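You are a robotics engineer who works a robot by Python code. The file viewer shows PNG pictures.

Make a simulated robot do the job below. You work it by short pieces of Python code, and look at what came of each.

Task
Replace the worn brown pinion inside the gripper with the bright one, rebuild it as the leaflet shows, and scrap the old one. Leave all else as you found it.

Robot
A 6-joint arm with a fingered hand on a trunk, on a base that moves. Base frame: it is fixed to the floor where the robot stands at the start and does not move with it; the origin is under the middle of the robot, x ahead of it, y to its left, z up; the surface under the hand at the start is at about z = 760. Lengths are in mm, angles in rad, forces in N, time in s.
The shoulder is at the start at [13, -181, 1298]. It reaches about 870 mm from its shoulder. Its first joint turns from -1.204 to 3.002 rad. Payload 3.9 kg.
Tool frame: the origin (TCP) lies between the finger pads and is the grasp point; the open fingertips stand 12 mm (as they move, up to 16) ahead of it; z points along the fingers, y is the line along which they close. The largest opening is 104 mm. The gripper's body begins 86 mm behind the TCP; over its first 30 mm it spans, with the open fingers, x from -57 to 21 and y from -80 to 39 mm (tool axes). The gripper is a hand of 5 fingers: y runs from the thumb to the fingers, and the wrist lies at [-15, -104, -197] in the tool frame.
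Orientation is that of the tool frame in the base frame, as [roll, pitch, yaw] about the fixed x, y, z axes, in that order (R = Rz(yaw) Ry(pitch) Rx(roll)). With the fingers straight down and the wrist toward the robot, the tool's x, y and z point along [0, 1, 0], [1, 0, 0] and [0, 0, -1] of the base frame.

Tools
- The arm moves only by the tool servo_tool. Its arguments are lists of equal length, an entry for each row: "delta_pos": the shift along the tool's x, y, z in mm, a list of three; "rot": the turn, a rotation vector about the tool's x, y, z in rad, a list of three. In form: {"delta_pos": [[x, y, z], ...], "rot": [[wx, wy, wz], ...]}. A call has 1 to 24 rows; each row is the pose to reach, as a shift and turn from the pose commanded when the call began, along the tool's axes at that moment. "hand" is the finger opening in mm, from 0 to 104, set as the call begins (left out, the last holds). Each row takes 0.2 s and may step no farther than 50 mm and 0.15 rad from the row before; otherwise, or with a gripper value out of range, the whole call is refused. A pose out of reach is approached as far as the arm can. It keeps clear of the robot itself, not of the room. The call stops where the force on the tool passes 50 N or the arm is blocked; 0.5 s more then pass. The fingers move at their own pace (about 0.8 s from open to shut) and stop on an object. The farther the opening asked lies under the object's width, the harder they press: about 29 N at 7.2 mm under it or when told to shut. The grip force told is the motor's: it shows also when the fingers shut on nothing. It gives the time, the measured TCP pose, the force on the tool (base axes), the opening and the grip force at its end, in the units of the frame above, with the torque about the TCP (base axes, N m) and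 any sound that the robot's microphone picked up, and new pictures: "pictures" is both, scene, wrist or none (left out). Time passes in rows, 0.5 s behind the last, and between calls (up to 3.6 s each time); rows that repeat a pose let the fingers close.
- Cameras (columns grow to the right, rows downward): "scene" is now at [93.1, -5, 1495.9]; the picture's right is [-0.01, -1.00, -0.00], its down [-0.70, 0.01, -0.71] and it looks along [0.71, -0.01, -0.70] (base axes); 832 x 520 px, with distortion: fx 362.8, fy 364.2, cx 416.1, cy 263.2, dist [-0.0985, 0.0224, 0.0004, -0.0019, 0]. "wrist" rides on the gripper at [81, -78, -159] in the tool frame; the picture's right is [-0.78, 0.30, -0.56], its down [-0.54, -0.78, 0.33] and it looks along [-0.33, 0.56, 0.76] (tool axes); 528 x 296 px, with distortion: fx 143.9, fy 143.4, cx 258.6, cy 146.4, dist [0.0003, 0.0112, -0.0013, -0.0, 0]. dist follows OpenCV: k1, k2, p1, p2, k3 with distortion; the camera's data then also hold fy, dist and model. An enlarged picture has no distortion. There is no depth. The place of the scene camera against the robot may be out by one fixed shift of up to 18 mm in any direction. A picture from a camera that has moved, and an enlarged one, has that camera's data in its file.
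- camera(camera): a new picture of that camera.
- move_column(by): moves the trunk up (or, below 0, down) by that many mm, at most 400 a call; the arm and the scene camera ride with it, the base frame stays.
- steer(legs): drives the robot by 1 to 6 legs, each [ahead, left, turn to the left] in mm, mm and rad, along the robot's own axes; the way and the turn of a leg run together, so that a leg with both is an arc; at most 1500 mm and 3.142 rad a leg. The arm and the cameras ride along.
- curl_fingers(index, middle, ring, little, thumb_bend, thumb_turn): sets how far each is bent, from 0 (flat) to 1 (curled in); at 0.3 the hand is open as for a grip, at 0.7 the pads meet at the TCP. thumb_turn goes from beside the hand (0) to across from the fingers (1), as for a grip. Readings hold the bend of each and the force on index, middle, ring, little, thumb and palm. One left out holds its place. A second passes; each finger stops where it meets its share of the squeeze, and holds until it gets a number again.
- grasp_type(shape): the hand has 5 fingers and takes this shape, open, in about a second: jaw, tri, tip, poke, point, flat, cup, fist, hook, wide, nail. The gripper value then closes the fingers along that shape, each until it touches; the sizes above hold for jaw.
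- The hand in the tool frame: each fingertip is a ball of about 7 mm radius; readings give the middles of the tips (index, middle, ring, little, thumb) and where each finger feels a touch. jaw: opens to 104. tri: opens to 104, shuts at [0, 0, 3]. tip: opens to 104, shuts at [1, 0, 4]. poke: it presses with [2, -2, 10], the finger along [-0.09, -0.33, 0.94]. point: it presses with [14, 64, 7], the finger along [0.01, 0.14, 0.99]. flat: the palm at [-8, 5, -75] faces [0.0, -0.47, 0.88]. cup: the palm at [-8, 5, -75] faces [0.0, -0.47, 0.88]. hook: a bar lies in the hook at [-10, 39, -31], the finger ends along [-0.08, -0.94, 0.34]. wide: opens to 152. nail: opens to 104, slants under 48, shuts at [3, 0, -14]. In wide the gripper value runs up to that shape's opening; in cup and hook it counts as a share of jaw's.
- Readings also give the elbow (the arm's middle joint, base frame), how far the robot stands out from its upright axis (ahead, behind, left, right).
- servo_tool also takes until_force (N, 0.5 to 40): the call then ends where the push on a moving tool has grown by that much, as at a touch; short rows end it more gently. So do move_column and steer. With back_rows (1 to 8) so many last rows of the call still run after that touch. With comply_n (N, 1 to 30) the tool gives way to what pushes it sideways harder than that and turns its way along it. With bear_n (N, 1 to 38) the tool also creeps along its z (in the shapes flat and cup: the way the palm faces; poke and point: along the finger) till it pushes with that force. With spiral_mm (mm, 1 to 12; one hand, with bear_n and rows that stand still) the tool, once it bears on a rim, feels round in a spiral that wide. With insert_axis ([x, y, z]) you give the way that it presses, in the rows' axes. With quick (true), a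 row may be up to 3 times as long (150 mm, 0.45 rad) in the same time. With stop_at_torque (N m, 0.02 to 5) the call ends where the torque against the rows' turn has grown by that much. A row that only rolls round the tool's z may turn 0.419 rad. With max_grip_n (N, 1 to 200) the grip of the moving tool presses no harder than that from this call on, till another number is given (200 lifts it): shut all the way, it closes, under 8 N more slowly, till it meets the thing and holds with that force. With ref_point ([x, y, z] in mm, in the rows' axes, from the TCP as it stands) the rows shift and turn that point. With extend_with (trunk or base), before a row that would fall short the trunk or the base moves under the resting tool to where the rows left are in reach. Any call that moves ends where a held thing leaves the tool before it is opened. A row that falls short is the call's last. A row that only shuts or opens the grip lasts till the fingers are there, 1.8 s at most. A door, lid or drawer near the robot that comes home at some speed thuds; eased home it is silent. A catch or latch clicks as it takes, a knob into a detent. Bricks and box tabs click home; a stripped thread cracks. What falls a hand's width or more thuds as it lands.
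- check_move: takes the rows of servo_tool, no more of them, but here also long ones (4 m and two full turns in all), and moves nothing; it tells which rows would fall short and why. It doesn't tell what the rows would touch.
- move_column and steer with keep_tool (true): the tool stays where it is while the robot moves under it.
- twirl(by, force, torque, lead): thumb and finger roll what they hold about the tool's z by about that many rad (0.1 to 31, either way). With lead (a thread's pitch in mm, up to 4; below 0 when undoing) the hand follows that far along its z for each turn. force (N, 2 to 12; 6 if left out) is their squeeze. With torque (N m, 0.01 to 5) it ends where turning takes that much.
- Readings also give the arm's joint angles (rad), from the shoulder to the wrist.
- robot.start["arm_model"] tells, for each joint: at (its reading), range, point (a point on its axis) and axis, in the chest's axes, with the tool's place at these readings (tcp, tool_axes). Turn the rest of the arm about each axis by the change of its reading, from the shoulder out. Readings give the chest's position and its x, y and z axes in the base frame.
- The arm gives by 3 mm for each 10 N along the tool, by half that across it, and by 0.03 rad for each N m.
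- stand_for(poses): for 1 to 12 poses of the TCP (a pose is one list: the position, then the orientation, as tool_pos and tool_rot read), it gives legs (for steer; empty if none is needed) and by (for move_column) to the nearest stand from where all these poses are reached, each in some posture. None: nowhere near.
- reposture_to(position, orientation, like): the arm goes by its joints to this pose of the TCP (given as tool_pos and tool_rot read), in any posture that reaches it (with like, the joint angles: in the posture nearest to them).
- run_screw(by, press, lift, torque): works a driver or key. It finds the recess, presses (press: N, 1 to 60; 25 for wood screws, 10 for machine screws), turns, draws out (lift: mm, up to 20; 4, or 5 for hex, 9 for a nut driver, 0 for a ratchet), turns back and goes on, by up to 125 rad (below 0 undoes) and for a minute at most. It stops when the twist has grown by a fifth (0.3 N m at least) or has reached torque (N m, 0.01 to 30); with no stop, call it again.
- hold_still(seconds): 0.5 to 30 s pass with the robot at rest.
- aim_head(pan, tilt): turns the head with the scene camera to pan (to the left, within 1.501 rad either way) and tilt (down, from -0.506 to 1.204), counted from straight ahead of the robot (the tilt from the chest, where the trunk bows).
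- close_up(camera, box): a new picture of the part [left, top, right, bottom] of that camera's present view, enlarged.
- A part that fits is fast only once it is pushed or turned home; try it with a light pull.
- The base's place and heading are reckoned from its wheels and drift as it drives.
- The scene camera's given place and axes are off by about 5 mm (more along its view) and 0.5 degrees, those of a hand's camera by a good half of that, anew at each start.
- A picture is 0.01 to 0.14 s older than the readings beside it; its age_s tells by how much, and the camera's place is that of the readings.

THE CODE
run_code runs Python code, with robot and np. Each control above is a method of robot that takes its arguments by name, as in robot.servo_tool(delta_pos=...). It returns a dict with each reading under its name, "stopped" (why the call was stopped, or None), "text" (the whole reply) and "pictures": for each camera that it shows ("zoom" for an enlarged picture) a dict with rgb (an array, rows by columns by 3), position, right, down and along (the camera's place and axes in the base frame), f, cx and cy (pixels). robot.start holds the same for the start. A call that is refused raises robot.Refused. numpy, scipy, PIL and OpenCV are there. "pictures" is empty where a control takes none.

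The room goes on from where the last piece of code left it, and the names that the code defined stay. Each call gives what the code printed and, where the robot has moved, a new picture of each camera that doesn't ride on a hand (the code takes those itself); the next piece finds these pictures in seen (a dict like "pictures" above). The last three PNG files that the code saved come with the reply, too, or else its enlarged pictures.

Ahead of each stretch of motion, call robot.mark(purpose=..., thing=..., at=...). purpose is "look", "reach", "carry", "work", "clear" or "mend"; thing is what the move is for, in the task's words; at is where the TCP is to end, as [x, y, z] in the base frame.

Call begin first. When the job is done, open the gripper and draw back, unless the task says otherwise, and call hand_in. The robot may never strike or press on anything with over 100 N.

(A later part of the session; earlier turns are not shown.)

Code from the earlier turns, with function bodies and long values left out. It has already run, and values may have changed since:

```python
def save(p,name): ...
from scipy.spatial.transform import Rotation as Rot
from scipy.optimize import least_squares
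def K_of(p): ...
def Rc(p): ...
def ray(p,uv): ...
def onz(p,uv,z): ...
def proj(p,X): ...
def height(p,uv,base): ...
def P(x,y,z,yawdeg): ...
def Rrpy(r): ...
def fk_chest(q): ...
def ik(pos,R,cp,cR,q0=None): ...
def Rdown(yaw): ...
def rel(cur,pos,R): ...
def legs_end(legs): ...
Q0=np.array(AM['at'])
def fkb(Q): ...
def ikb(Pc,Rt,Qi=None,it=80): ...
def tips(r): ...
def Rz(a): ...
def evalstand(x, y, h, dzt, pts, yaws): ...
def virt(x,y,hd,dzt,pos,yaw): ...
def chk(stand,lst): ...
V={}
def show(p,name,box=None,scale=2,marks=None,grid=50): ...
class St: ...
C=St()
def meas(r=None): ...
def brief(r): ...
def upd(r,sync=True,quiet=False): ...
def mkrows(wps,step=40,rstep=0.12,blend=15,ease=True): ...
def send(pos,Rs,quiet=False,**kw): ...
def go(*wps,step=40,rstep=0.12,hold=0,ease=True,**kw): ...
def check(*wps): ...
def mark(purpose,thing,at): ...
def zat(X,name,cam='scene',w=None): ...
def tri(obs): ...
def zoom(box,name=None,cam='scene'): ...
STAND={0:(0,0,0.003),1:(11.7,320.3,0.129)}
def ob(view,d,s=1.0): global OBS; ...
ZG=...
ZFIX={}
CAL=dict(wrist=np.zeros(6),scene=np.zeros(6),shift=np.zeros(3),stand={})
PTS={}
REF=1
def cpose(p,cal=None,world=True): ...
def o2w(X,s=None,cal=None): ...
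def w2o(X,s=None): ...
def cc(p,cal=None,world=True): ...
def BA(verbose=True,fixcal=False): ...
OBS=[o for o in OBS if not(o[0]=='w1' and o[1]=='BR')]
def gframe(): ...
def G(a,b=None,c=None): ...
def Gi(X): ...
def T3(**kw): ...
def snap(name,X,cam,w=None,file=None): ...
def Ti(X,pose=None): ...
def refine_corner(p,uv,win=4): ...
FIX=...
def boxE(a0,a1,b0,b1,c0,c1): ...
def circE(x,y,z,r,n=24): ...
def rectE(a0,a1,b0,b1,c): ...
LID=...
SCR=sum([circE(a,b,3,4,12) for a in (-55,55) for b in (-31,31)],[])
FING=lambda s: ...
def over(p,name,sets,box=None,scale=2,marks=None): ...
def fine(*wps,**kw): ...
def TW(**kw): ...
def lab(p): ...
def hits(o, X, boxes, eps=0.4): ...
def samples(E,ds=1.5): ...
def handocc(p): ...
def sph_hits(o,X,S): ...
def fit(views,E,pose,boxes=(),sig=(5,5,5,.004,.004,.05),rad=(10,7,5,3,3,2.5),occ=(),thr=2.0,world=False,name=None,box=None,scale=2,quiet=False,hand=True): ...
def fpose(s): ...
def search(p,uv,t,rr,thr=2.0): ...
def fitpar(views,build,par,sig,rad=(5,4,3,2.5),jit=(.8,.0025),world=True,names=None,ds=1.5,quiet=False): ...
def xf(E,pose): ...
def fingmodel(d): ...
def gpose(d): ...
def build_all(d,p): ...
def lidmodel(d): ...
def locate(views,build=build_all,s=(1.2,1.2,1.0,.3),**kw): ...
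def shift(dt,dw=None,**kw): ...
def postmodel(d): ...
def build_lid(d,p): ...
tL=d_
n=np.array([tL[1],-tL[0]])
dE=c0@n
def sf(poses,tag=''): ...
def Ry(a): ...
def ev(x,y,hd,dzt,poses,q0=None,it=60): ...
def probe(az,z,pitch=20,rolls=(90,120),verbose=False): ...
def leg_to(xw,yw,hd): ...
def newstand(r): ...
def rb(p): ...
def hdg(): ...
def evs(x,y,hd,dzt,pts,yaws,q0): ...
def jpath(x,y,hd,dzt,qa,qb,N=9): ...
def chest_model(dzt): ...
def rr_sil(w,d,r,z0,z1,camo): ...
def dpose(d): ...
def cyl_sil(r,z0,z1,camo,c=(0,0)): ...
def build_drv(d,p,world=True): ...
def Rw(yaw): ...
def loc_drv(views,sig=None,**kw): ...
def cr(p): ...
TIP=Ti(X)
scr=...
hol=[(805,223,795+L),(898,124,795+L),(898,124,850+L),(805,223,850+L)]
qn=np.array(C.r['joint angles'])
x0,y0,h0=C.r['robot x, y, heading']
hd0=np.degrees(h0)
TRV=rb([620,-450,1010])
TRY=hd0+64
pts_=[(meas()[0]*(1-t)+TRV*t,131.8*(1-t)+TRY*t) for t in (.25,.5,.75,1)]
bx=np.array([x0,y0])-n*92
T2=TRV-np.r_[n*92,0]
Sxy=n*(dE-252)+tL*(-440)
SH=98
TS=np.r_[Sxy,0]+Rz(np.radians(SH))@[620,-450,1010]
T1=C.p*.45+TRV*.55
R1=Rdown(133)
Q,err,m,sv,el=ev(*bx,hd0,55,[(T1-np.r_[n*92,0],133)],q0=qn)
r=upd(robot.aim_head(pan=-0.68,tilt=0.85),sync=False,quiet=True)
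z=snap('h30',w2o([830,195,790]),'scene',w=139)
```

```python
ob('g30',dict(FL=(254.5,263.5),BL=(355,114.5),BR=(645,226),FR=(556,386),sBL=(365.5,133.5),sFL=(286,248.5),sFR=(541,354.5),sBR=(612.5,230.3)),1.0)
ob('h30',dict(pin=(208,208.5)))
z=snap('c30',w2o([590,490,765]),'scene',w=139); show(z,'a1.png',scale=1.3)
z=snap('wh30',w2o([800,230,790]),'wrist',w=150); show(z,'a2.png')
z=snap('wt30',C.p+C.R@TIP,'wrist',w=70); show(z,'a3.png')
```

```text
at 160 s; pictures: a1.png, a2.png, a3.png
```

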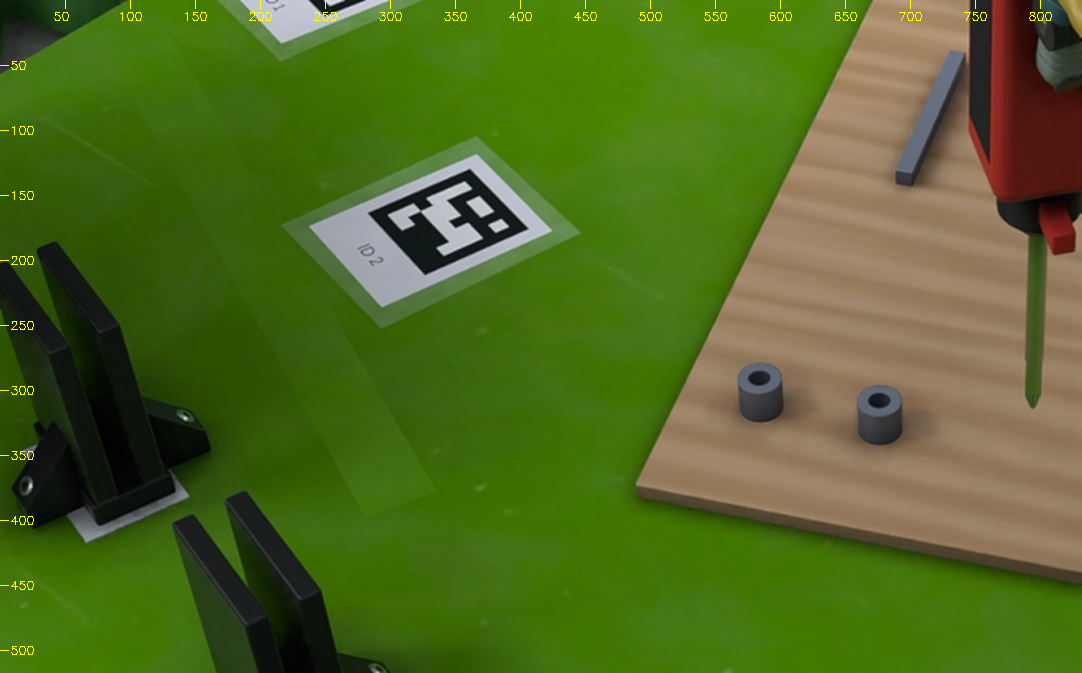

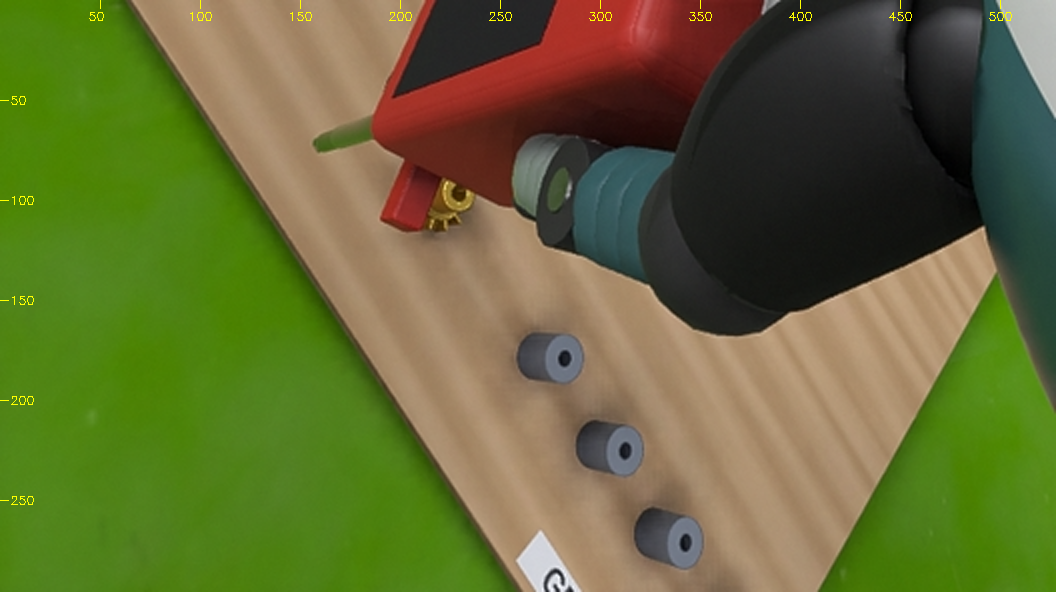

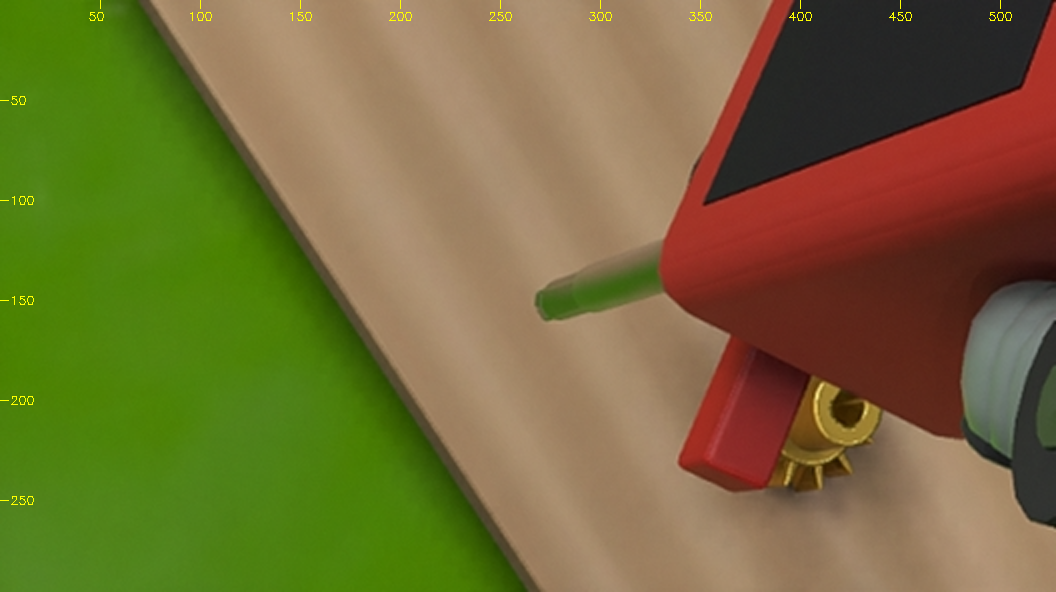

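```python
ob('c30',dict(t1=(362.5,130),t2=(406.5,176),t3=(327.5,211),t4=(283,163),p1=(366.5,118.5),p2=(424.5,177.5),p3=(293.5,236),p4=(237.5,173.5),d1=(584,290.5),d2=(676.5,308),bF=(489.5,372)))
ob('wh30',dict(h1=(282.3,179),h2=(312.5,225),h3=(342.7,271),lab1=(270.3,265.5),pin=(229,97)))
sd=BA()
x0,y0,h0=C.r['robot x, y, heading']; w=o2w([x0,y0,0]); print('robot world',w,np.degrees(h0+CAL['stand'][C.stand][2]),'gap',dE-w[:2]@n,'v',w[:2]@tL)
X,e=tri([(cr(V['c30']),(794.5,313.5)),(cr(V['wt30']),(269.5,153))]); print('tip',X,e,'in tool',Ti(X))
for k in ('sBL','sFL','sFR','sBR','h1','h2','h3','h4','pin'): print(k,PTS[k],Gi(PTS[k]),sd[k])
o,R=locate([V['g30']],build_lid,names=['a1.png'],s=(3,3,.3,1))
```

```text
cost 100.65696891905546 464
wrist [ 0.78 -0.06  2.52] [-0.1   0.32  0.08] sd [0.37 0.46 0.99]
scene [ 4.24 18.07 -3.51] [-0.16  0.1  -0.51] shift [ 5.54 -4.35 11.12]
stand 0 [ 1.31 -0.5 ] -0.3535288454202489
stand 3 [-0.68 -2.05] 0.7432884482982011
stand 4 [-1.85 -1.75] 0.8700350264176214
stand 7 [5.09 0.57] 2.014172871431906
{'b0': 2.5, 'c1': 0.7, 'c3': 0.7, 'c30': 0.9, 'd0': 3.9, 'd1': 1.3, 'd3': 1.0, 'd4': 0.4, 'g0b': 4.4, 'g1': 3.7, 'g30': 3.2, 'h0': 0.6, 'h1': 0.7, 'h30': 0.7, 'w1': 2.8, 'w2': 1.4, 'wc1': 0.4, 'wd3': 1.0, 'wd4': 0.8, 'wh1': 0.7, 'wh30': 1.7, 'wt1': 0.6, 'fix0hand1i': 6.7, 'fix1hand1t': 5.2, 'fix2whand1': 2.3, 'fix3whand1': 2.6, 'fix4whand1': 5.9, 'fix5whand1t': 2.9, 'fix6hand0': 0.9, 'fix7w2': 1.0, 'fix8w2': 2.3, 'fix9g2': 1.9, 'fix10g2': 3.8, 'fix11g2': 1.8}
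robot world [ 212.99 -389.03    0.  ] 97.69812465827938 gap 253.87798990080785 v -436.4222312927851
tip [688.67 266.15 848.87] 1.0948379678769045 in tool [ -3.87   2.22 174.32]
sBL [461.9  174.94 856.11] [-54.84  30.1    3.7 ] [0.74 0.42 0.94]
sFL [409.91 141.39 856.1 ] [-54.59 -31.77   3.69] [0.72 0.45 0.94]
sFR [469.29  49.1  856.07] [ 55.15 -31.47   3.66] [0.75 0.4  0.94]
Traceback (most recent call last):
  File "code92", line 7, in <module>
    for k in ('sBL','sFL','sFR','sBR','h1','h2','h3','h4','pin'): print(k,PTS[k],Gi(PTS[k]),sd[k])
                                                                          ~~~^^^
KeyError: 'sBR'
at 160 s; pictures: none, as the robot has not moved
```

```python
def cpose(p,cal=None,world=True):
    cal=cal or CAL; c=cal[p['cam']]; R=p.get('_R')
    if R is None: R=p['_R']=Rc(p)
    pos=np.array(p['position'],float)+R.T@c[:3]; R=Rot.from_rotvec(c[3:]).as_matrix()@R
    s=p.get('stand',C.stand); x,y,h=STAND[s]
    if p['cam']=='scene': pos=pos+Rz(h)@cal['shift']
    if 'jit' in cal and p.get('pid') in cal['jit']:
        j=cal['jit'][p['pid']]; Q=Rot.from_rotvec(j[3:]).as_matrix()
        piv=p['tool'][0] if (p['cam']=='wrist' and 'tool' in p) else pos
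        pos=piv+Q@(pos-piv)+j[:3]; R=R@Q.T
    if world and s in cal['stand']:
        d=cal['stand'][s]; o=np.array([x,y,0]); pos=Rz(d[2])@(pos-o)+o+[d[0],d[1],0]; R=R@Rz(d[2]).T
    return pos,R
for k,p in V.items():
    p['pid']=p['cam'][0]+str(np.round(p['position'],1).tolist())
def snap(name,X,cam,w=None,file=None):
    z=zat(X,file,cam,w); z['stand']=C.stand; z['pid']=cam[0]+str(np.round(z['position'],1).tolist()); V[name]=z; return z
JS=dict(w=[.6,.6,.6,.0016,.0016,.0016],s=[.6,.6,.6,.0012,.0012,.0012])
def BA(verbose=True,pri=(10,6),fixcal=False):
    names=sorted({o[1] for o in OBS if sum(1 for b in OBS if b[1]==o[1])>1})
    obs=[o for o in OBS if o[1] in names]
    views=sorted({o[0] for o in obs}|{f[0] for f in FIX})
    stands=sorted({V[o[0]]['stand'] for o in obs}-{REF}); pids=sorted({V[v]['pid'] for v in views})
    X0=np.array([PTS[k] if k in PTS else tri([(cc(V[o[0]]),o[2]) for o in obs if o[1]==k])[0] for k in names])
    x0=np.r_[CAL['wrist'],CAL['scene'],CAL['shift'],np.ravel([CAL['stand'].get(s,np.zeros(3)) for s in stands]),np.ravel([CAL.get('jit',{}).get(s,np.zeros(6)) for s in pids]),X0.ravel()]
    ns=15+3*len(stands); nj=ns+6*len(pids); xi=x0.copy()
    def unpack(x): return dict(wrist=x[:6],scene=x[6:12],shift=x[12:15],stand={s:x[15+3*i:18+3*i] for i,s in enumerate(stands)},jit={s:x[ns+6*i:ns+6*i+6] for i,s in enumerate(pids)}),x[nj:].reshape(-1,3)
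    ni={k:i for i,k in enumerate(names)}
    pre={v:(np.array([ni[o[1]] for o in l],int),np.array([o[2] for o in l]).reshape(-1,2),np.array([o[3] for o in l])) for v,l in {v:[o for o in obs if o[0]==v] for v in views}.items()}
    def pj(p,pose,X):
        c=(X-pose[0])@pose[1].T; return c[:,:2]/c[:,2:]*p['f']+[p['cx'],p['cy']]
    js=np.ravel([JS[s[0]] for s in pids])
    def f(x,det=False):
        cal,X=unpack(x); out=[]; dd={}
        for v in views:
            i,uv,s=pre[v]
            if len(i): e=pj(V[v],cpose(V[v],cal),X[i])-uv; out.append((e/s[:,None]).ravel()); dd[v]=e
        c2=dict(cal); c2.pop('jit')
        for j,(v,Xf,uv,s) in enumerate(FIX):
            e=pj(V[v],cpose(V[v],c2 if V[v]['cam']=='wrist' else cal,False),Xf[None])[0]-uv; out.append(e/np.hypot(s,0.6*V[v]['f']/np.linalg.norm(Xf-V[v]['position']))); dd['fix%d'%j+v]=e[None]
        for gq in ZG:
            z=np.array([X[ni[k],2] for k in gq if k in ni])
            if len(z)>1: out.append((z-z.mean())/0.15)
        for k,(z,s) in ZFIX.items():
            if k in ni: out.append([(X[ni[k],2]-z)/s])
        out+= [(x[:15]-xi[:15])/([.01]*3+[1e-5]*3+[.01]*3+[1e-5]*3+[.01]*3)] if fixcal else [x[:3]/1.8,x[3:6]/0.003,x[6:9]/pri[0],x[9:12]/0.007,x[12:15]/pri[1]]
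        for s in stands: out.append(cal['stand'][s]/[40,40,0.08])
        out.append(x[ns:nj]/js)
        return dd if det else np.concatenate(out)
    sc=np.r_[[1,1,1,.003,.003,.003]*2,1,1,1,[1,1,.003]*len(stands),[1,1,1,.003,.003,.003]*len(pids),np.ones(X0.size)]
    s=least_squares(f,x0,x_scale=sc,loss='soft_l1',f_scale=2,max_nfev=15)
    cal,X=unpack(s.x); old=dict(CAL['stand']); CAL.update(cal); old.update(cal['stand']); CAL['stand']=old; PTS.update({k:X[i] for k,i in ni.items()})
    sd=np.sqrt(np.diag(np.linalg.pinv((s.jac*sc).T@(s.jac*sc))))*sc
    if verbose:
        print('cost',s.cost,len(s.fun)); print('wrist',cal['wrist'][:3],np.degrees(cal['wrist'][3:]),'sd',sd[:3]); print('scene',cal['scene'][:3],np.degrees(cal['scene'][3:]),'shift',cal['shift'],'sd',sd[6:9],sd[12:15])
        for k in stands: print('stand',k,cal['stand'][k][:2],round(np.degrees(cal['stand'][k][2]),2),end='; ')
        print(); print({v:round(float(np.abs(e).max()),1) for v,e in f(s.x,True).items() if np.abs(e).max()>1.5})
    return {k:sd[nj+3*i:nj+3*i+3] for k,i in ni.items()}
ob('g15',dict(sBL=(201,213),sFL=(317.5,370),sBR=(445.5,90.5),BL=(160,209),FL=(306.5,409.5)),1.2)
ZFIX['t1']=(760.2,0.7)
sd=BA()
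print({k:np.r_[v[:3],np.degrees(v[3:])].round(2).tolist() for k,v in CAL['jit'].items()})
def tdir(v,uv):
    o,d=ray(cr(V[v]),uv); p,R=V[v]['tool']; o=(o-p)@R; d=d@R; return o,d
for v,uv,z_ in (('wd9',(304,120),55),('wt30',(352,102),55),('wd9',(236.5,160.5),172.5),('wt30',(269.5,153),172.5)):
    o,d=tdir(v,uv); print(v,o+d*(z_-o[2])/d[2])
X,e=tri([(cr(V['c30']),(794.5,313.5)),(cr(V['wt30']),(269.5,153))]); print('tip',X,e,'in tool',Ti(X))
X,e=tri([(cr(V['d9']),(384.5,397)),(cr(V['wd9']),(236.5,160.5))]); print('tip before',e,Ti(X,V['wd9']['tool']))
for k in ('sBL','sFL','sFR','sBR','h1','h2','h3','h4','pin'): print(k,PTS[k],Gi(PTS[k]),sd[k])
```

```text
cost 76.66919064625638 525
wrist [ 0.03 -0.13  1.42] [-0.04  0.13  0.12] sd [0.51 0.55 1.12]
scene [ 4.52 12.88 -7.2 ] [-0.25  0.08 -0.47] shift [ 2.8  -2.69  5.01] sd [2.04 4.66 3.36] [2.23 1.83 5.31]
stand 0 [ 0.78 -0.44] -0.43; stand 3 [ 0.06 -0.45] 0.7; stand 4 [-0.99  0.65] 0.78; stand 7 [4.68 3.51] 1.86; 
{'b0': 2.5, 'd0': 3.8, 'g0b': 4.2, 'g1': 3.9, 'g30': 3.1, 'w1': 2.6, 'fix0hand1i': 6.4, 'fix1hand1t': 3.6, 'fix2whand1': 1.8, 'fix3whand1': 2.7, 'fix4whand1': 4.8, 'fix5whand1t': 3.9, 'fix8w2': 2.3, 'fix10g2': 1.6, 'fix11g2': 2.0}
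{'s[105.7, 326.9, 1496.0]': [0.08, -0.16, 0.09, -0.03, -0.02, -0.01], 's[105.8, 327.2, 1496.0]': [0.03, 0.13, -0.04, 0.02, 0.0, 0.02], 's[106.2, 327.7, 1495.9]': [-0.01, -0.22, 0.14, 0.01, -0.02, -0.04], 's[259.7, 358.8, 1227.9]': [-0.0, -0.05, -0.02, -0.01, 0.0, -0.01], 's[263.1, -319.0, 1540.6]': [-0.55, -0.15, -0.13, -0.04, 0.08, 0.05], 's[279.5, 327.4, 1227.8]': [0.3, -0.06, -0.09, 0.0, -0.02, -0.02], 's[93.1, -5.0, 1495.9]': [0.01, 0.01, 0.11, -0.01, -0.04, 0.0], 'w[382.3, 113.0, 1111.7]': [-0.52, -0.59, -0.07, -0.02, 0.02, 0.04], 'w[391.7, 96.9, 1144.0]': [0.11, 0.54, -0.17, 0.09, 0.06, -0.03], 'w[582.2, 219.5, 1182.8]': [0.55, 0.15, 0.26, 0.01, -0.06, 0.02], 'w[805.7, 523.6, 1199.6]': [0.0, 0.06, -0.05, -0.01, -0.01, -0.0], 'w[847.5, 381.6, 1199.1]': [-0.3, 0.06, -0.29, -0.02, 0.02, 0.02]}
wd9 [ 17.41 -10.49  55.  ]
wt30 [ 16.12 -10.24  55.  ]
wd9 [ -0.13   0.7  172.5 ]
wt30 [ -2.67   1.34 172.5 ]
tip [689.   265.34 849.78] 1.5173833272981538 in tool [ -4.46   1.58 173.41]
tip before 0.3268961355883562 [ -0.33   1.31 174.62]
sBL [461.48 175.2  856.71] [-55.29  29.89   4.3 ] [0.89 0.61 0.97]
sFL [409.4  141.72 856.68] [-55.14 -32.03   4.28] [0.87 0.63 0.97]
sFR [468.75  49.34 856.67] [ 54.66 -31.79   4.27] [0.88 0.59 0.97]
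sBR [520.83  82.9  856.67] [54.44 30.16  4.27] [0.91 0.63 0.97]
h1 [803.23 223.17 792.9 ] [ 88.41 343.65 -59.5 ] [1.41 1.07 1.07]
h2 [833.72 190.3  792.9 ] [132.53 351.62 -59.5 ] [1.46 1.11 1.07]
h3 [864.46 157.61 792.9 ] [176.63 359.91 -59.5 ] [1.53 1.15 1.07]
h4 [895.28 124.71 792.9 ] [220.96 368.16 -59.5 ] [1.64 1.22 1.07]
pin [749.33 281.3  795.15] [ 10.4  329.56 -57.25] [1.27 1.04 1.01]
at 160 s; pictures: none, as the robot has not moved
```

```python
def zs(cal_keys=None): pass
o,R=locate([V['g30']],build_lid,s=(3,3,.2,1)); print(o,np.degrees(np.arctan2(R[1,0],R[0,0])))
GO=o; GA=np.arctan2(R[1,0],R[0,0]); YAW=np.degrees(GA)+180
TIP=np.array([-3.2,1.4,173.3])
SC=dict(BL=(-55.2,31.05),FL=(-55.2,-31.05),FR=(55.2,-31.05),BR=(55.2,31.05)); SH_=4.6
def tcp_for(Xw,R): return w2o(Xw)-R@TIP
RS=Rw(236)
def scr_w(k,c=SH_): return G(*SC[k],c)
C.p,C.R=meas()
w1=tcp_for(G(-70,120,40),Rw(200)); w2=tcp_for(scr_w('BL',36),RS); w3=tcp_for(scr_w('BL',SH_+10),RS)
mark('carry','red driver',w3)
if 'every row' in check((w1,Rw(200)),(w2,RS),(w3,RS)):
    r=go((w1,Rw(200)),(w2,RS),step=40,rstep=.13); r=go((w3,RS),step=10); print(r['joint angles'])
def sight(Xw,tag,ws=60,ww=44,R_=60):
    X=w2o(Xw); p,R=meas(); tip=p+R@TIP; out=[]
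    for cam,w,nm in (('scene',139,'a1.png'),('wrist',88,'a2.png')):
        z=snap(cam[0]+tag,(X+tip)/2,cam,w=w); q=cr(z); uv=proj(q,[X,tip]); c=uv.mean(0); h=R_ if cam=='scene' else R_*.9
        show(z,nm,(c[0]-h*1.3,c[1]-h,c[0]+h*1.3,c[1]+h),scale=5.5,grid=10,marks=None); print(cam,'predicted target',uv[0],'tip',uv[1])
sight(scr_w('BL'),'31')
```

```text
n [423] med 0.34 x=465.47(0.10) y=112.97(0.14) z=852.33(0.20) yaw=-57.28(0.12)
[465.47 112.97 852.33] -57.27675789760143
every row is in reach
t 163.0 pos [ 476.6  159.1 1063.6] rpy [-179.91    0.11 -125.88] F [-0.2, 0.5, -2.9] M [0.0, 0.01, -0.02] w 28.2 gf 29.7 ff [16.8, 10.9, 4.5, 0.0, 27.9, 0.0] stop None
   > touch: [[5.9, 21.2, 3.8], [-12.5, 21.2, 3.6], [-22.4, 15.7, 0.4], -, [0.5, -20.8, 2.9]]
   > joints allow a turn about the tool's z of: [2.443, -0.524]
   > stops so far: 2
t 164.1 pos [ 475.6  159.8 1039.8] rpy [-179.91    0.23 -125.88] F [0.3, -0.3, -3.6] M [0.02, 0.01, 0.01] w 28.2 gf 28.8 ff [16.7, 10.9, 4.6, 0.0, 28.1, 0.0] stop None
   > touch: [[5.7, 20.1, 4.0], [-11.4, 20.3, 4.1], [-21.7, 16.5, 0.3], -, [-0.1, -22.0, 2.6]]
   > joints allow a turn about the tool's z of: [2.618, -0.524]
   > stops so far: 2
[0.508, 0.539, 0.0, 1.66, 1.004, -1.655, -0.639]
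scene predicted target [410.65 258.83] tip [413.39 243.29]
wrist predicted target [260.65 148.13] tip [267.67 150.49]
at 164 s; pictures: scene, a1.png, a2.png
```

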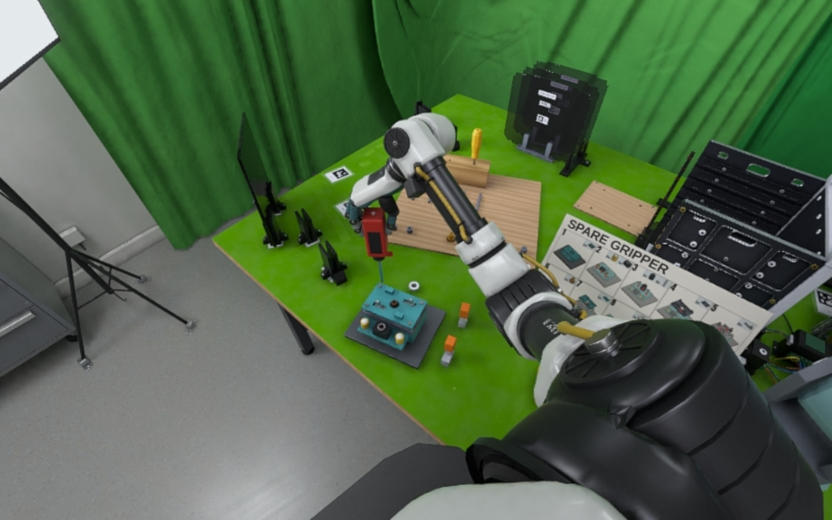

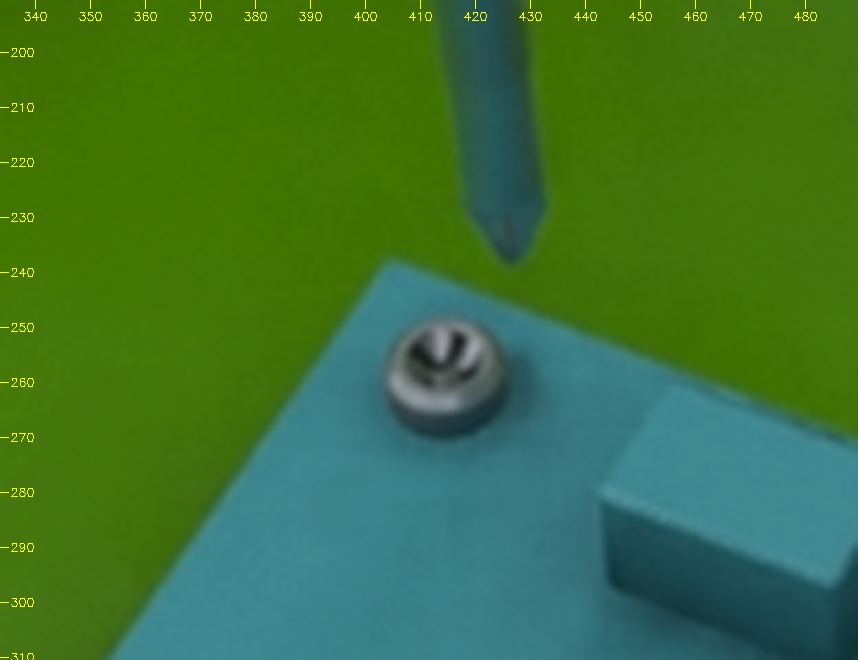

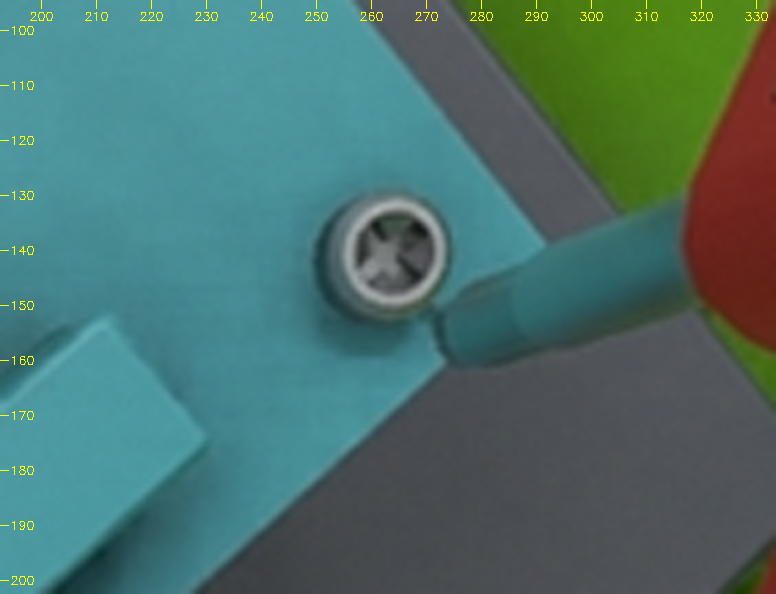

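```python
def relpos(Xw,obs):
    """obs: {view:(target_uv,tip_uv)} -> tip minus target, readings' frame"""
    X=w2o(Xw); A=[];b=[]
    for v,(t,u) in obs.items():
        q=cr(V[v]); u0=proj(q,X); J=np.stack([proj(q,X+e)-u0 for e in np.eye(3)],1); A.append(J); b.append(np.array(u,float)-t)
    A=np.vstack(A);b=np.concatenate(b); d=np.linalg.lstsq(A,b,rcond=None)[0]
    for it in range(2):
        rr_=np.concatenate([np.array(u,float)-t-(proj(cr(V[v]),X+d)-proj(cr(V[v]),X)) for v,(t,u) in obs.items()]); d=d+np.linalg.lstsq(A,rr_,rcond=None)[0]
    print('tip - target',d,'resid px',rr_); return d
d=relpos(scr_w('BL'),{'s31':((414.5,256),(426.7,238.3)),'w31':((264.5,140.3),(273,155.5))})
X,e=tri([(cr(V['s31']),(426.7,238.3)),(cr(V['w31']),(273,155.5))]); print('tip in tool',Ti(X),e); TIP=Ti(X)
r=go((C.p-d+[0,0,6.0],),step=4)
sight(scr_w('BL'),'32')
```

```text
tip - target [6.41 0.19 6.78] resid px [-0.07 -0.01 -0.03  0.05]
tip in tool [ -4.96  -1.94 171.21] 2.060150330996066
t 165.0 pos [ 469.3  159.4 1040.6] rpy [ 180.02    0.11 -125.88] F [-0.2, 0.6, -2.9] M [-0.03, 0.01, -0.01] w 28.2 gf 29.1 ff [16.6, 10.7, 4.6, 0.1, 28.0, 0.1] stop None
   > touch: [[6.3, 21.1, 4.5], [-11.7, 20.6, 3.6], [-21.6, 15.5, 0.4], -, [0.0, -20.6, 3.1]]
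   > joints allow a turn about the tool's z of: [2.618, -0.524]
   > stops so far: 2
scene predicted target [413.13 258.54] tip [410.19 243.51]
wrist predicted target [260.53 152.2 ] tip [266.27 146.81]
at 165 s; pictures: scene, a1.png, a2.png
```

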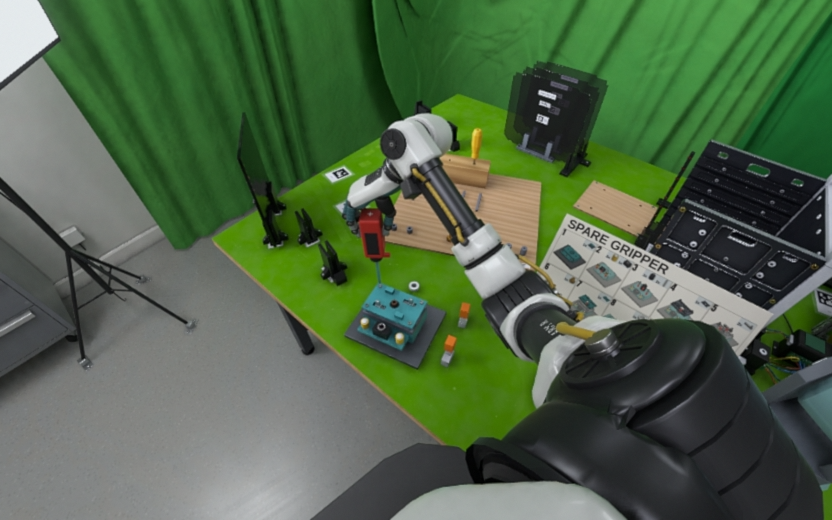

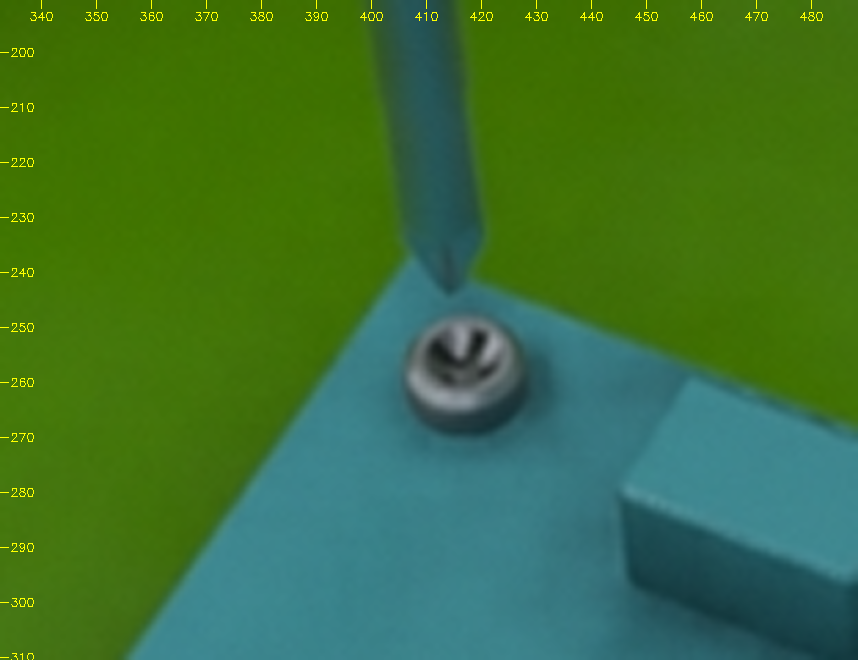

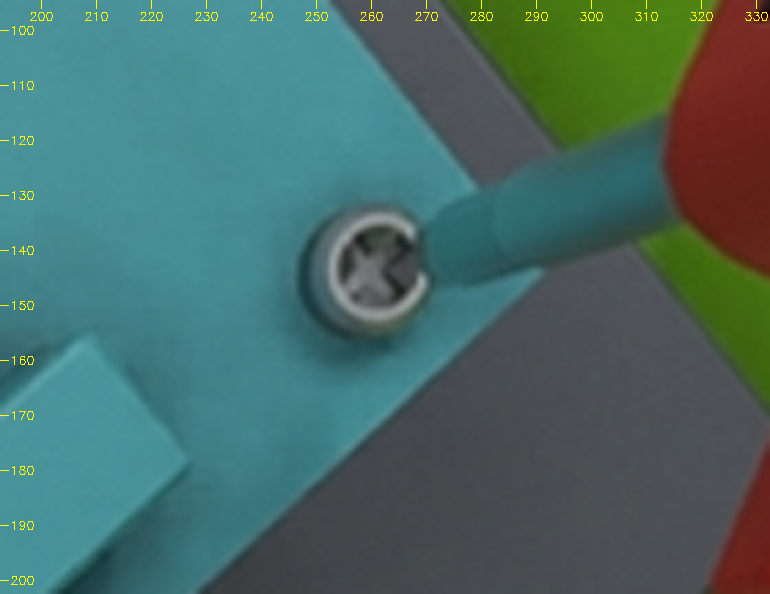

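```python
d=relpos(scr_w('BL'),{'s32':((417,255.7),(414.5,244)),'w32':((261.7,143),(269.7,141.5))})
if np.linalg.norm(d[:2])<1.6:
    mark('work','screw',C.p-[0,0,6])
    P_BL=C.p.copy()
    try:
        r=upd(robot.run_screw(by=-100,press=12,lift=4)); print(r['text'])
        sight(scr_w('BL'),'33')
    except robot.Refused as e: print('refused',e)
```

```text
tip - target [0.16 1.   6.4 ] resid px [-0.29 -0.07 -0.14  0.22]
t 189.2 pos [ 473.4  167.3 1031. ] rpy [-179.91   -1.03 -125.48] F [0.1, 0.4, -3.8] M [-0.02, -0.04, 0.01] w 29.4 gf 29.0 ff [15.6, 10.5, 0.4, 0.0, 26.4, 0.0] stop it comes no further out
   > touch: [[6.9, 20.3, 4.2], [-10.9, 23.3, 4.8], [-21.5, 14.1, -1.3], -, [-3.1, -20.7, 1.4]]
   > stops so far: 2
   > turned: 0.0
   > stopped: it comes no further out
time_s: 189.2
tool_pos: [473.4, 167.3, 1031.0]
tool_rot: [-3.14, -0.018, -2.19]
force: [0.1, 0.4, -3.8]
moment: [-0.02, -0.04, 0.01]
grip_width: 29.4
grasp_force: 29.0
shape: jaw
bend: [0.57, 0.54, 0.65, 0.62, 0.58, 1.0]
finger forces: [15.6, 10.5, 0.4, 0.0, 26.4, 0.0]
fingertips: [[6.1, 23.2, 3.8], [-11.2, 26.6, 4.9], [-28.0, 15.0, -1.3], [-42.6, 19.2, -12.7], [-2.6, -25.5, 2.1]]
touch: [[6.9, 20.3, 4.2], [-10.9, 23.3, 4.8], [-21.5, 14.1, -1.3], -, [-3.1, -20.7, 1.4]]
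joint angles: [0.531, 0.511, 0.0, 1.6, 0.99, -1.658, -0.672]
elbow: [529.7, -175.8, 1114.6]
trunk travel left (down, up): [-452.0, 5.0]
robot x, y, heading: [207.9, -389.6, 1.67]
stands out: [594.0, 316.0, 292.0, 460.0]
chest position: [212.9, -417.1, 1350.0]
chest axes: [[-0.1032, 0.9947, -0.0016], [-0.9947, -0.1032, 0.0034], [0.0032, 0.002, 1.0]]
head pan, tilt: [-0.679, 0.85]
stops so far: 2
turned: 0.0
stopped: it comes no further out
scene predicted target [413.01 256.74] tip [410.84 245.97]
wrist predicted target [258.32 149.21] tip [269.63 149.75]
at 189 s; pictures: scene, a1.png, a2.png
```

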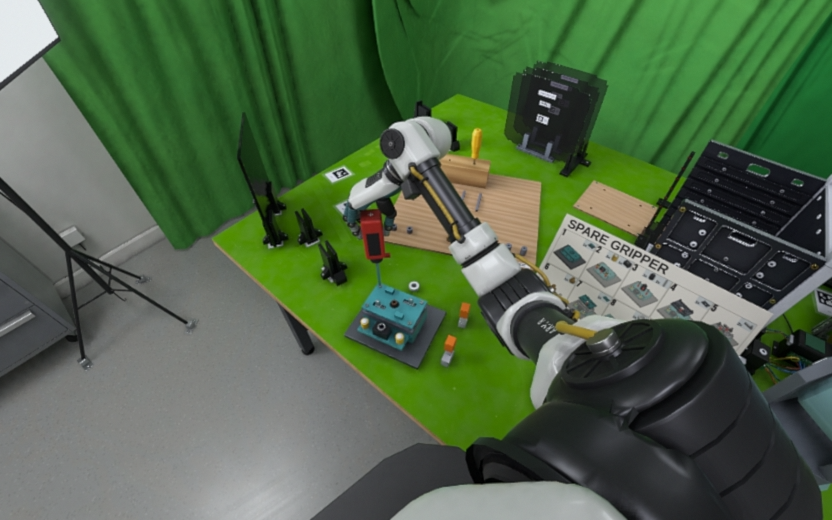

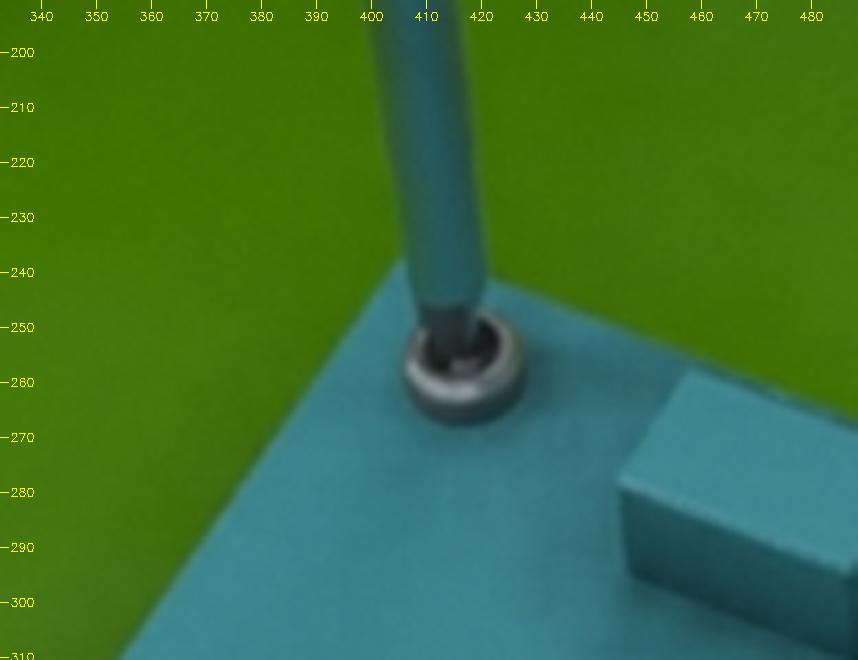

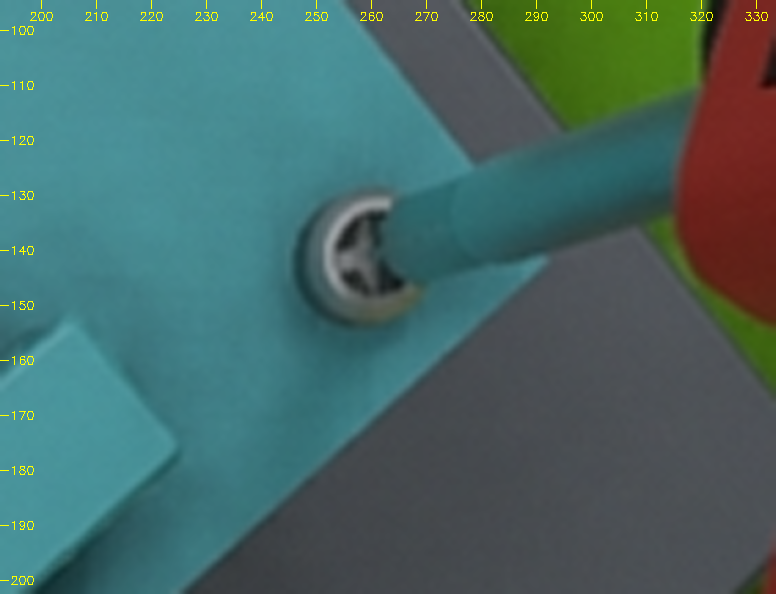

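```python
mark('mend','red driver',C.p+[0,0,40])
r=go((C.p+[0,0,40],),step=15); print(r['fingertips'])
p,R=meas()
zs=snap('sd34',p+R@[0,0,70],'scene',w=200); show(zs,'a1.png',scale=1.3)
zw=snap('wd34',p+R@[0,0,70],'wrist',w=150); show(zw,'a2.png')
```

```text
t 190.5 pos [ 473.6  165.4 1070.8] rpy [ 179.97   -0.92 -125.48] F [-0.4, -0.1, -3.8] M [-0.03, -0.03, -0.01] w 28.7 gf 29.1 ff [15.5, 11.2, 1.3, 0.1, 27.5, 0.1] stop None
   > touch: [[5.6, 19.6, 3.9], [-10.8, 23.2, 5.5], [-21.2, 13.5, -1.1], -, [-3.5, -20.6, 1.5]]
   > joints allow a turn about the tool's z of: [2.443, -0.524]
   > stops so far: 2
[[6.4, 24.1, 4.3], [-11.2, 26.6, 4.9], [-26.7, 14.1, -0.7], [-42.6, 19.2, -12.7], [-4.9, -24.8, 2.0]]
at 191 s; pictures: scene, a1.png, a2.png
```

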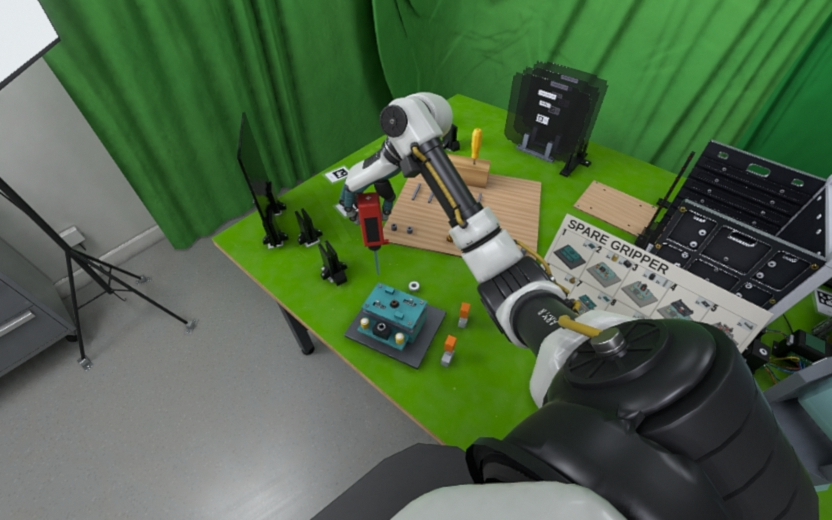

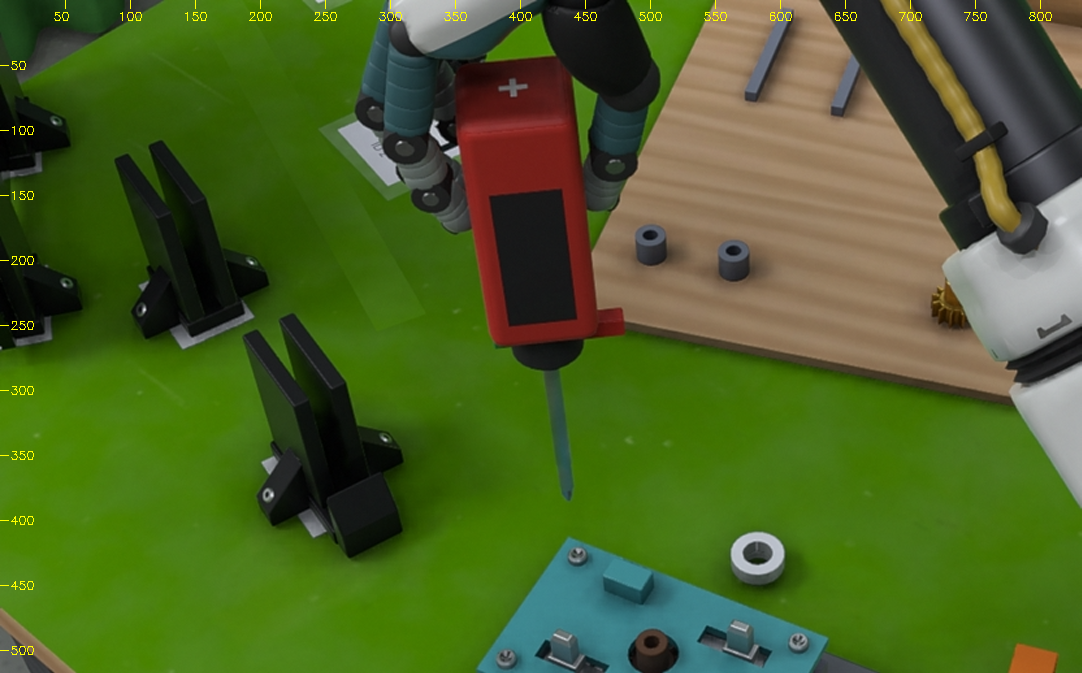

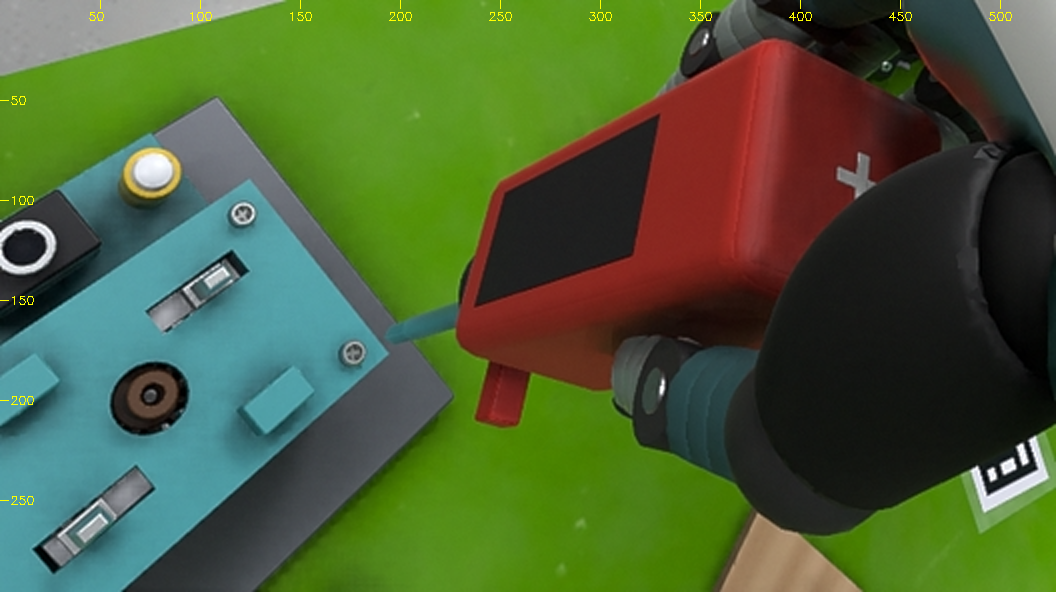

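```python
def TT(a,b,vs='sd34',vw='wd34'):
    X,e=tri([(cr(V[vs]),a),(cr(V[vw]),b)]); return Ti(X,V[vw]['tool']),round(e,2)
for nm,a,b in (('top',(394.3,67.5),(429,88.5)),('tip',(437.3,385),(194,168)),('pad far top',(376,150.5),(329.5,57)),('pad near top',(431.5,145),(316.5,128)),('pad near bot',(443,245),(238,152.5)),('pad far bot',(391,250),(253,96)),('bar end top left',(479,246),(244,208)),('bar end bot left',(480,256),(237.5,209.5))):
    print(nm,TT(a,b))
show(zs,'a1.png',(370,220,500,300),7,grid=10)
for vv in (60,100,140):
    e_=n*(dE-32)+tL*vv; 
    for yw in (265,275,285):
        x0,y0,h0=C.r['robot x, y, heading']; w=o2w([x0,y0,0])
        Q,err,m,sv,el=ev(w[0],w[1],97.7,53,[(np.r_[e_,823],yw),(np.r_[e_,960],yw)],q0=np.array(C.r['joint angles'])); print(vv,e_,yw,err,m,sv,Q[0])
```

```text
top (array([  7.28,  -4.08, -55.88]), np.float64(0.39))
tip (array([  3.29,  -2.16, 166.28]), np.float64(2.36))
pad far top (array([ 25.72,   5.75, -23.6 ]), np.float64(0.91))
pad near top (array([ 21.27, -18.57, -23.77]), np.float64(1.28))
pad near bot (array([ 20.87, -17.97,  39.95]), np.float64(1.84))
pad far bot (array([25.45,  6.36, 39.49]), np.float64(1.49))
bar end top left (array([  2.15, -32.34,  58.65]), np.float64(2.12))
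bar end bot left (array([  1.91, -32.45,  66.02]), np.float64(2.02))
60 [266.47 152.09] 265 [0. 0.] [0.4  0.21] [ 69.2  104.66] [ 0.57 -0.01  0.    1.01  0.63 -1.44 -1.39]
60 [266.47 152.09] 275 [0. 0.] [0.4  0.14] [53.16 95.17] [ 0.66 -0.    0.    0.86  0.65 -1.49 -1.57]
60 [266.47 152.09] 285 [0. 0.] [0.39 0.07] [31.86 84.79] [ 0.78 -0.01  0.    0.65  0.64 -1.52 -1.76]
100 [253.82 190.03] 265 [0. 0.] [0.39 0.29] [29.37 85.49] [ 0.8  -0.02  0.    0.61  0.65 -1.29 -1.49]
100 [253.82 190.03] 275 [7.02 0.  ] [0.18 0.24] [ 7.99 72.71] [ 1.   -0.01  0.    0.22  0.68 -1.24 -1.75]
100 [253.82 190.03] 285 [19.04  0.  ] [0.17 0.19] [ 9.17 58.06] [ 1.02 -0.02  0.    0.2   0.64 -1.31 -1.87]
140 [241.17 227.98] 265 [21.41  0.  ] [0.15 0.37] [11.39 57.2 ] [ 1.03 -0.03  0.    0.18  0.67 -1.09 -1.6 ]
140 [241.17 227.98] 275 [33.51  0.  ] [0.16 0.37] [10.22 35.83] [ 1.04 -0.03  0.    0.19  0.65 -1.18 -1.72]
140 [241.17 227.98] 285 [44.82  3.6 ] [0.18 0.21] [7.16 5.07] [ 1.03 -0.04  0.    0.22  0.62 -1.28 -1.84]
at 191 s; pictures: a1.png
```

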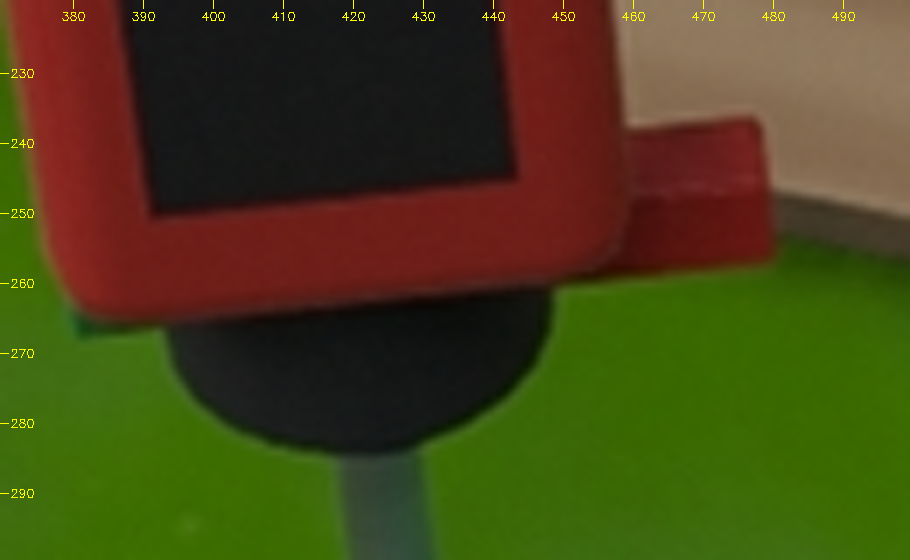

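```python
BAR=np.array([-1.5,-32,62.5]); TIP=np.array([3.3,-2.2,166.3])
RE=Rw(272); n3=np.r_[n,0]; t3=np.r_[tL,0]
bar_w=np.r_[n*(dE-14)+tL*45,754.5]
pe=w2o(bar_w)-RE@BAR; print(pe)
wp=[(w2o([385,150,1062]),Rw(240)),(w2o([320,140,1010]),Rw(252)),(pe-n3*6+[0,0,125],Rw(266)),(pe-n3*4+[0,0,40],RE),(pe+[0,0,3],RE)]
x0,y0,h0=C.r['robot x, y, heading']; Q,err,m,sv,el=ev(x0,y0,np.degrees(h0),53,wp,q0=np.array(C.r['joint angles'])); print(err,m,sv)
mark('mend','red driver',pe)
C.p,C.R=meas()
if 'every row' in check(*wp):
    r=go(*wp,step=38)
    p,R=meas()
    zs=snap('sd35',p+R@BAR,'scene',w=139); show(zs,'a1.png',scale=1.3)
    zw=snap('wd35',p+R@BAR,'wrist',w=100); show(zw,'a2.png')
```

```text
[268.76 135.73 817.  ]
[0. 0. 0. 0. 0.] [0.2  0.17 0.23 0.36 0.37] [ 82.37  92.22 105.6   80.64  65.18]
every row is in reach
t 194.2 pos [268.8 137.1 818.1] rpy [-179.74   -0.17  -89.73] F [0.2, 0.2, -3.6] M [0.02, 0.01, -0.01] w 28.1 gf 28.7 ff [15.5, 10.9, 1.0, 0.0, 26.3, 0.0] stop None
   > touch: [[6.3, 20.3, 4.5], [-11.1, 23.0, 4.5], [-21.9, 14.9, -0.2], -, [-4.4, -21.2, 2.1]]
   > joints allow a turn about the tool's z of: [1.047, -0.349]
   > stops so far: 2
at 194 s; pictures: scene, a1.png, a2.png
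```

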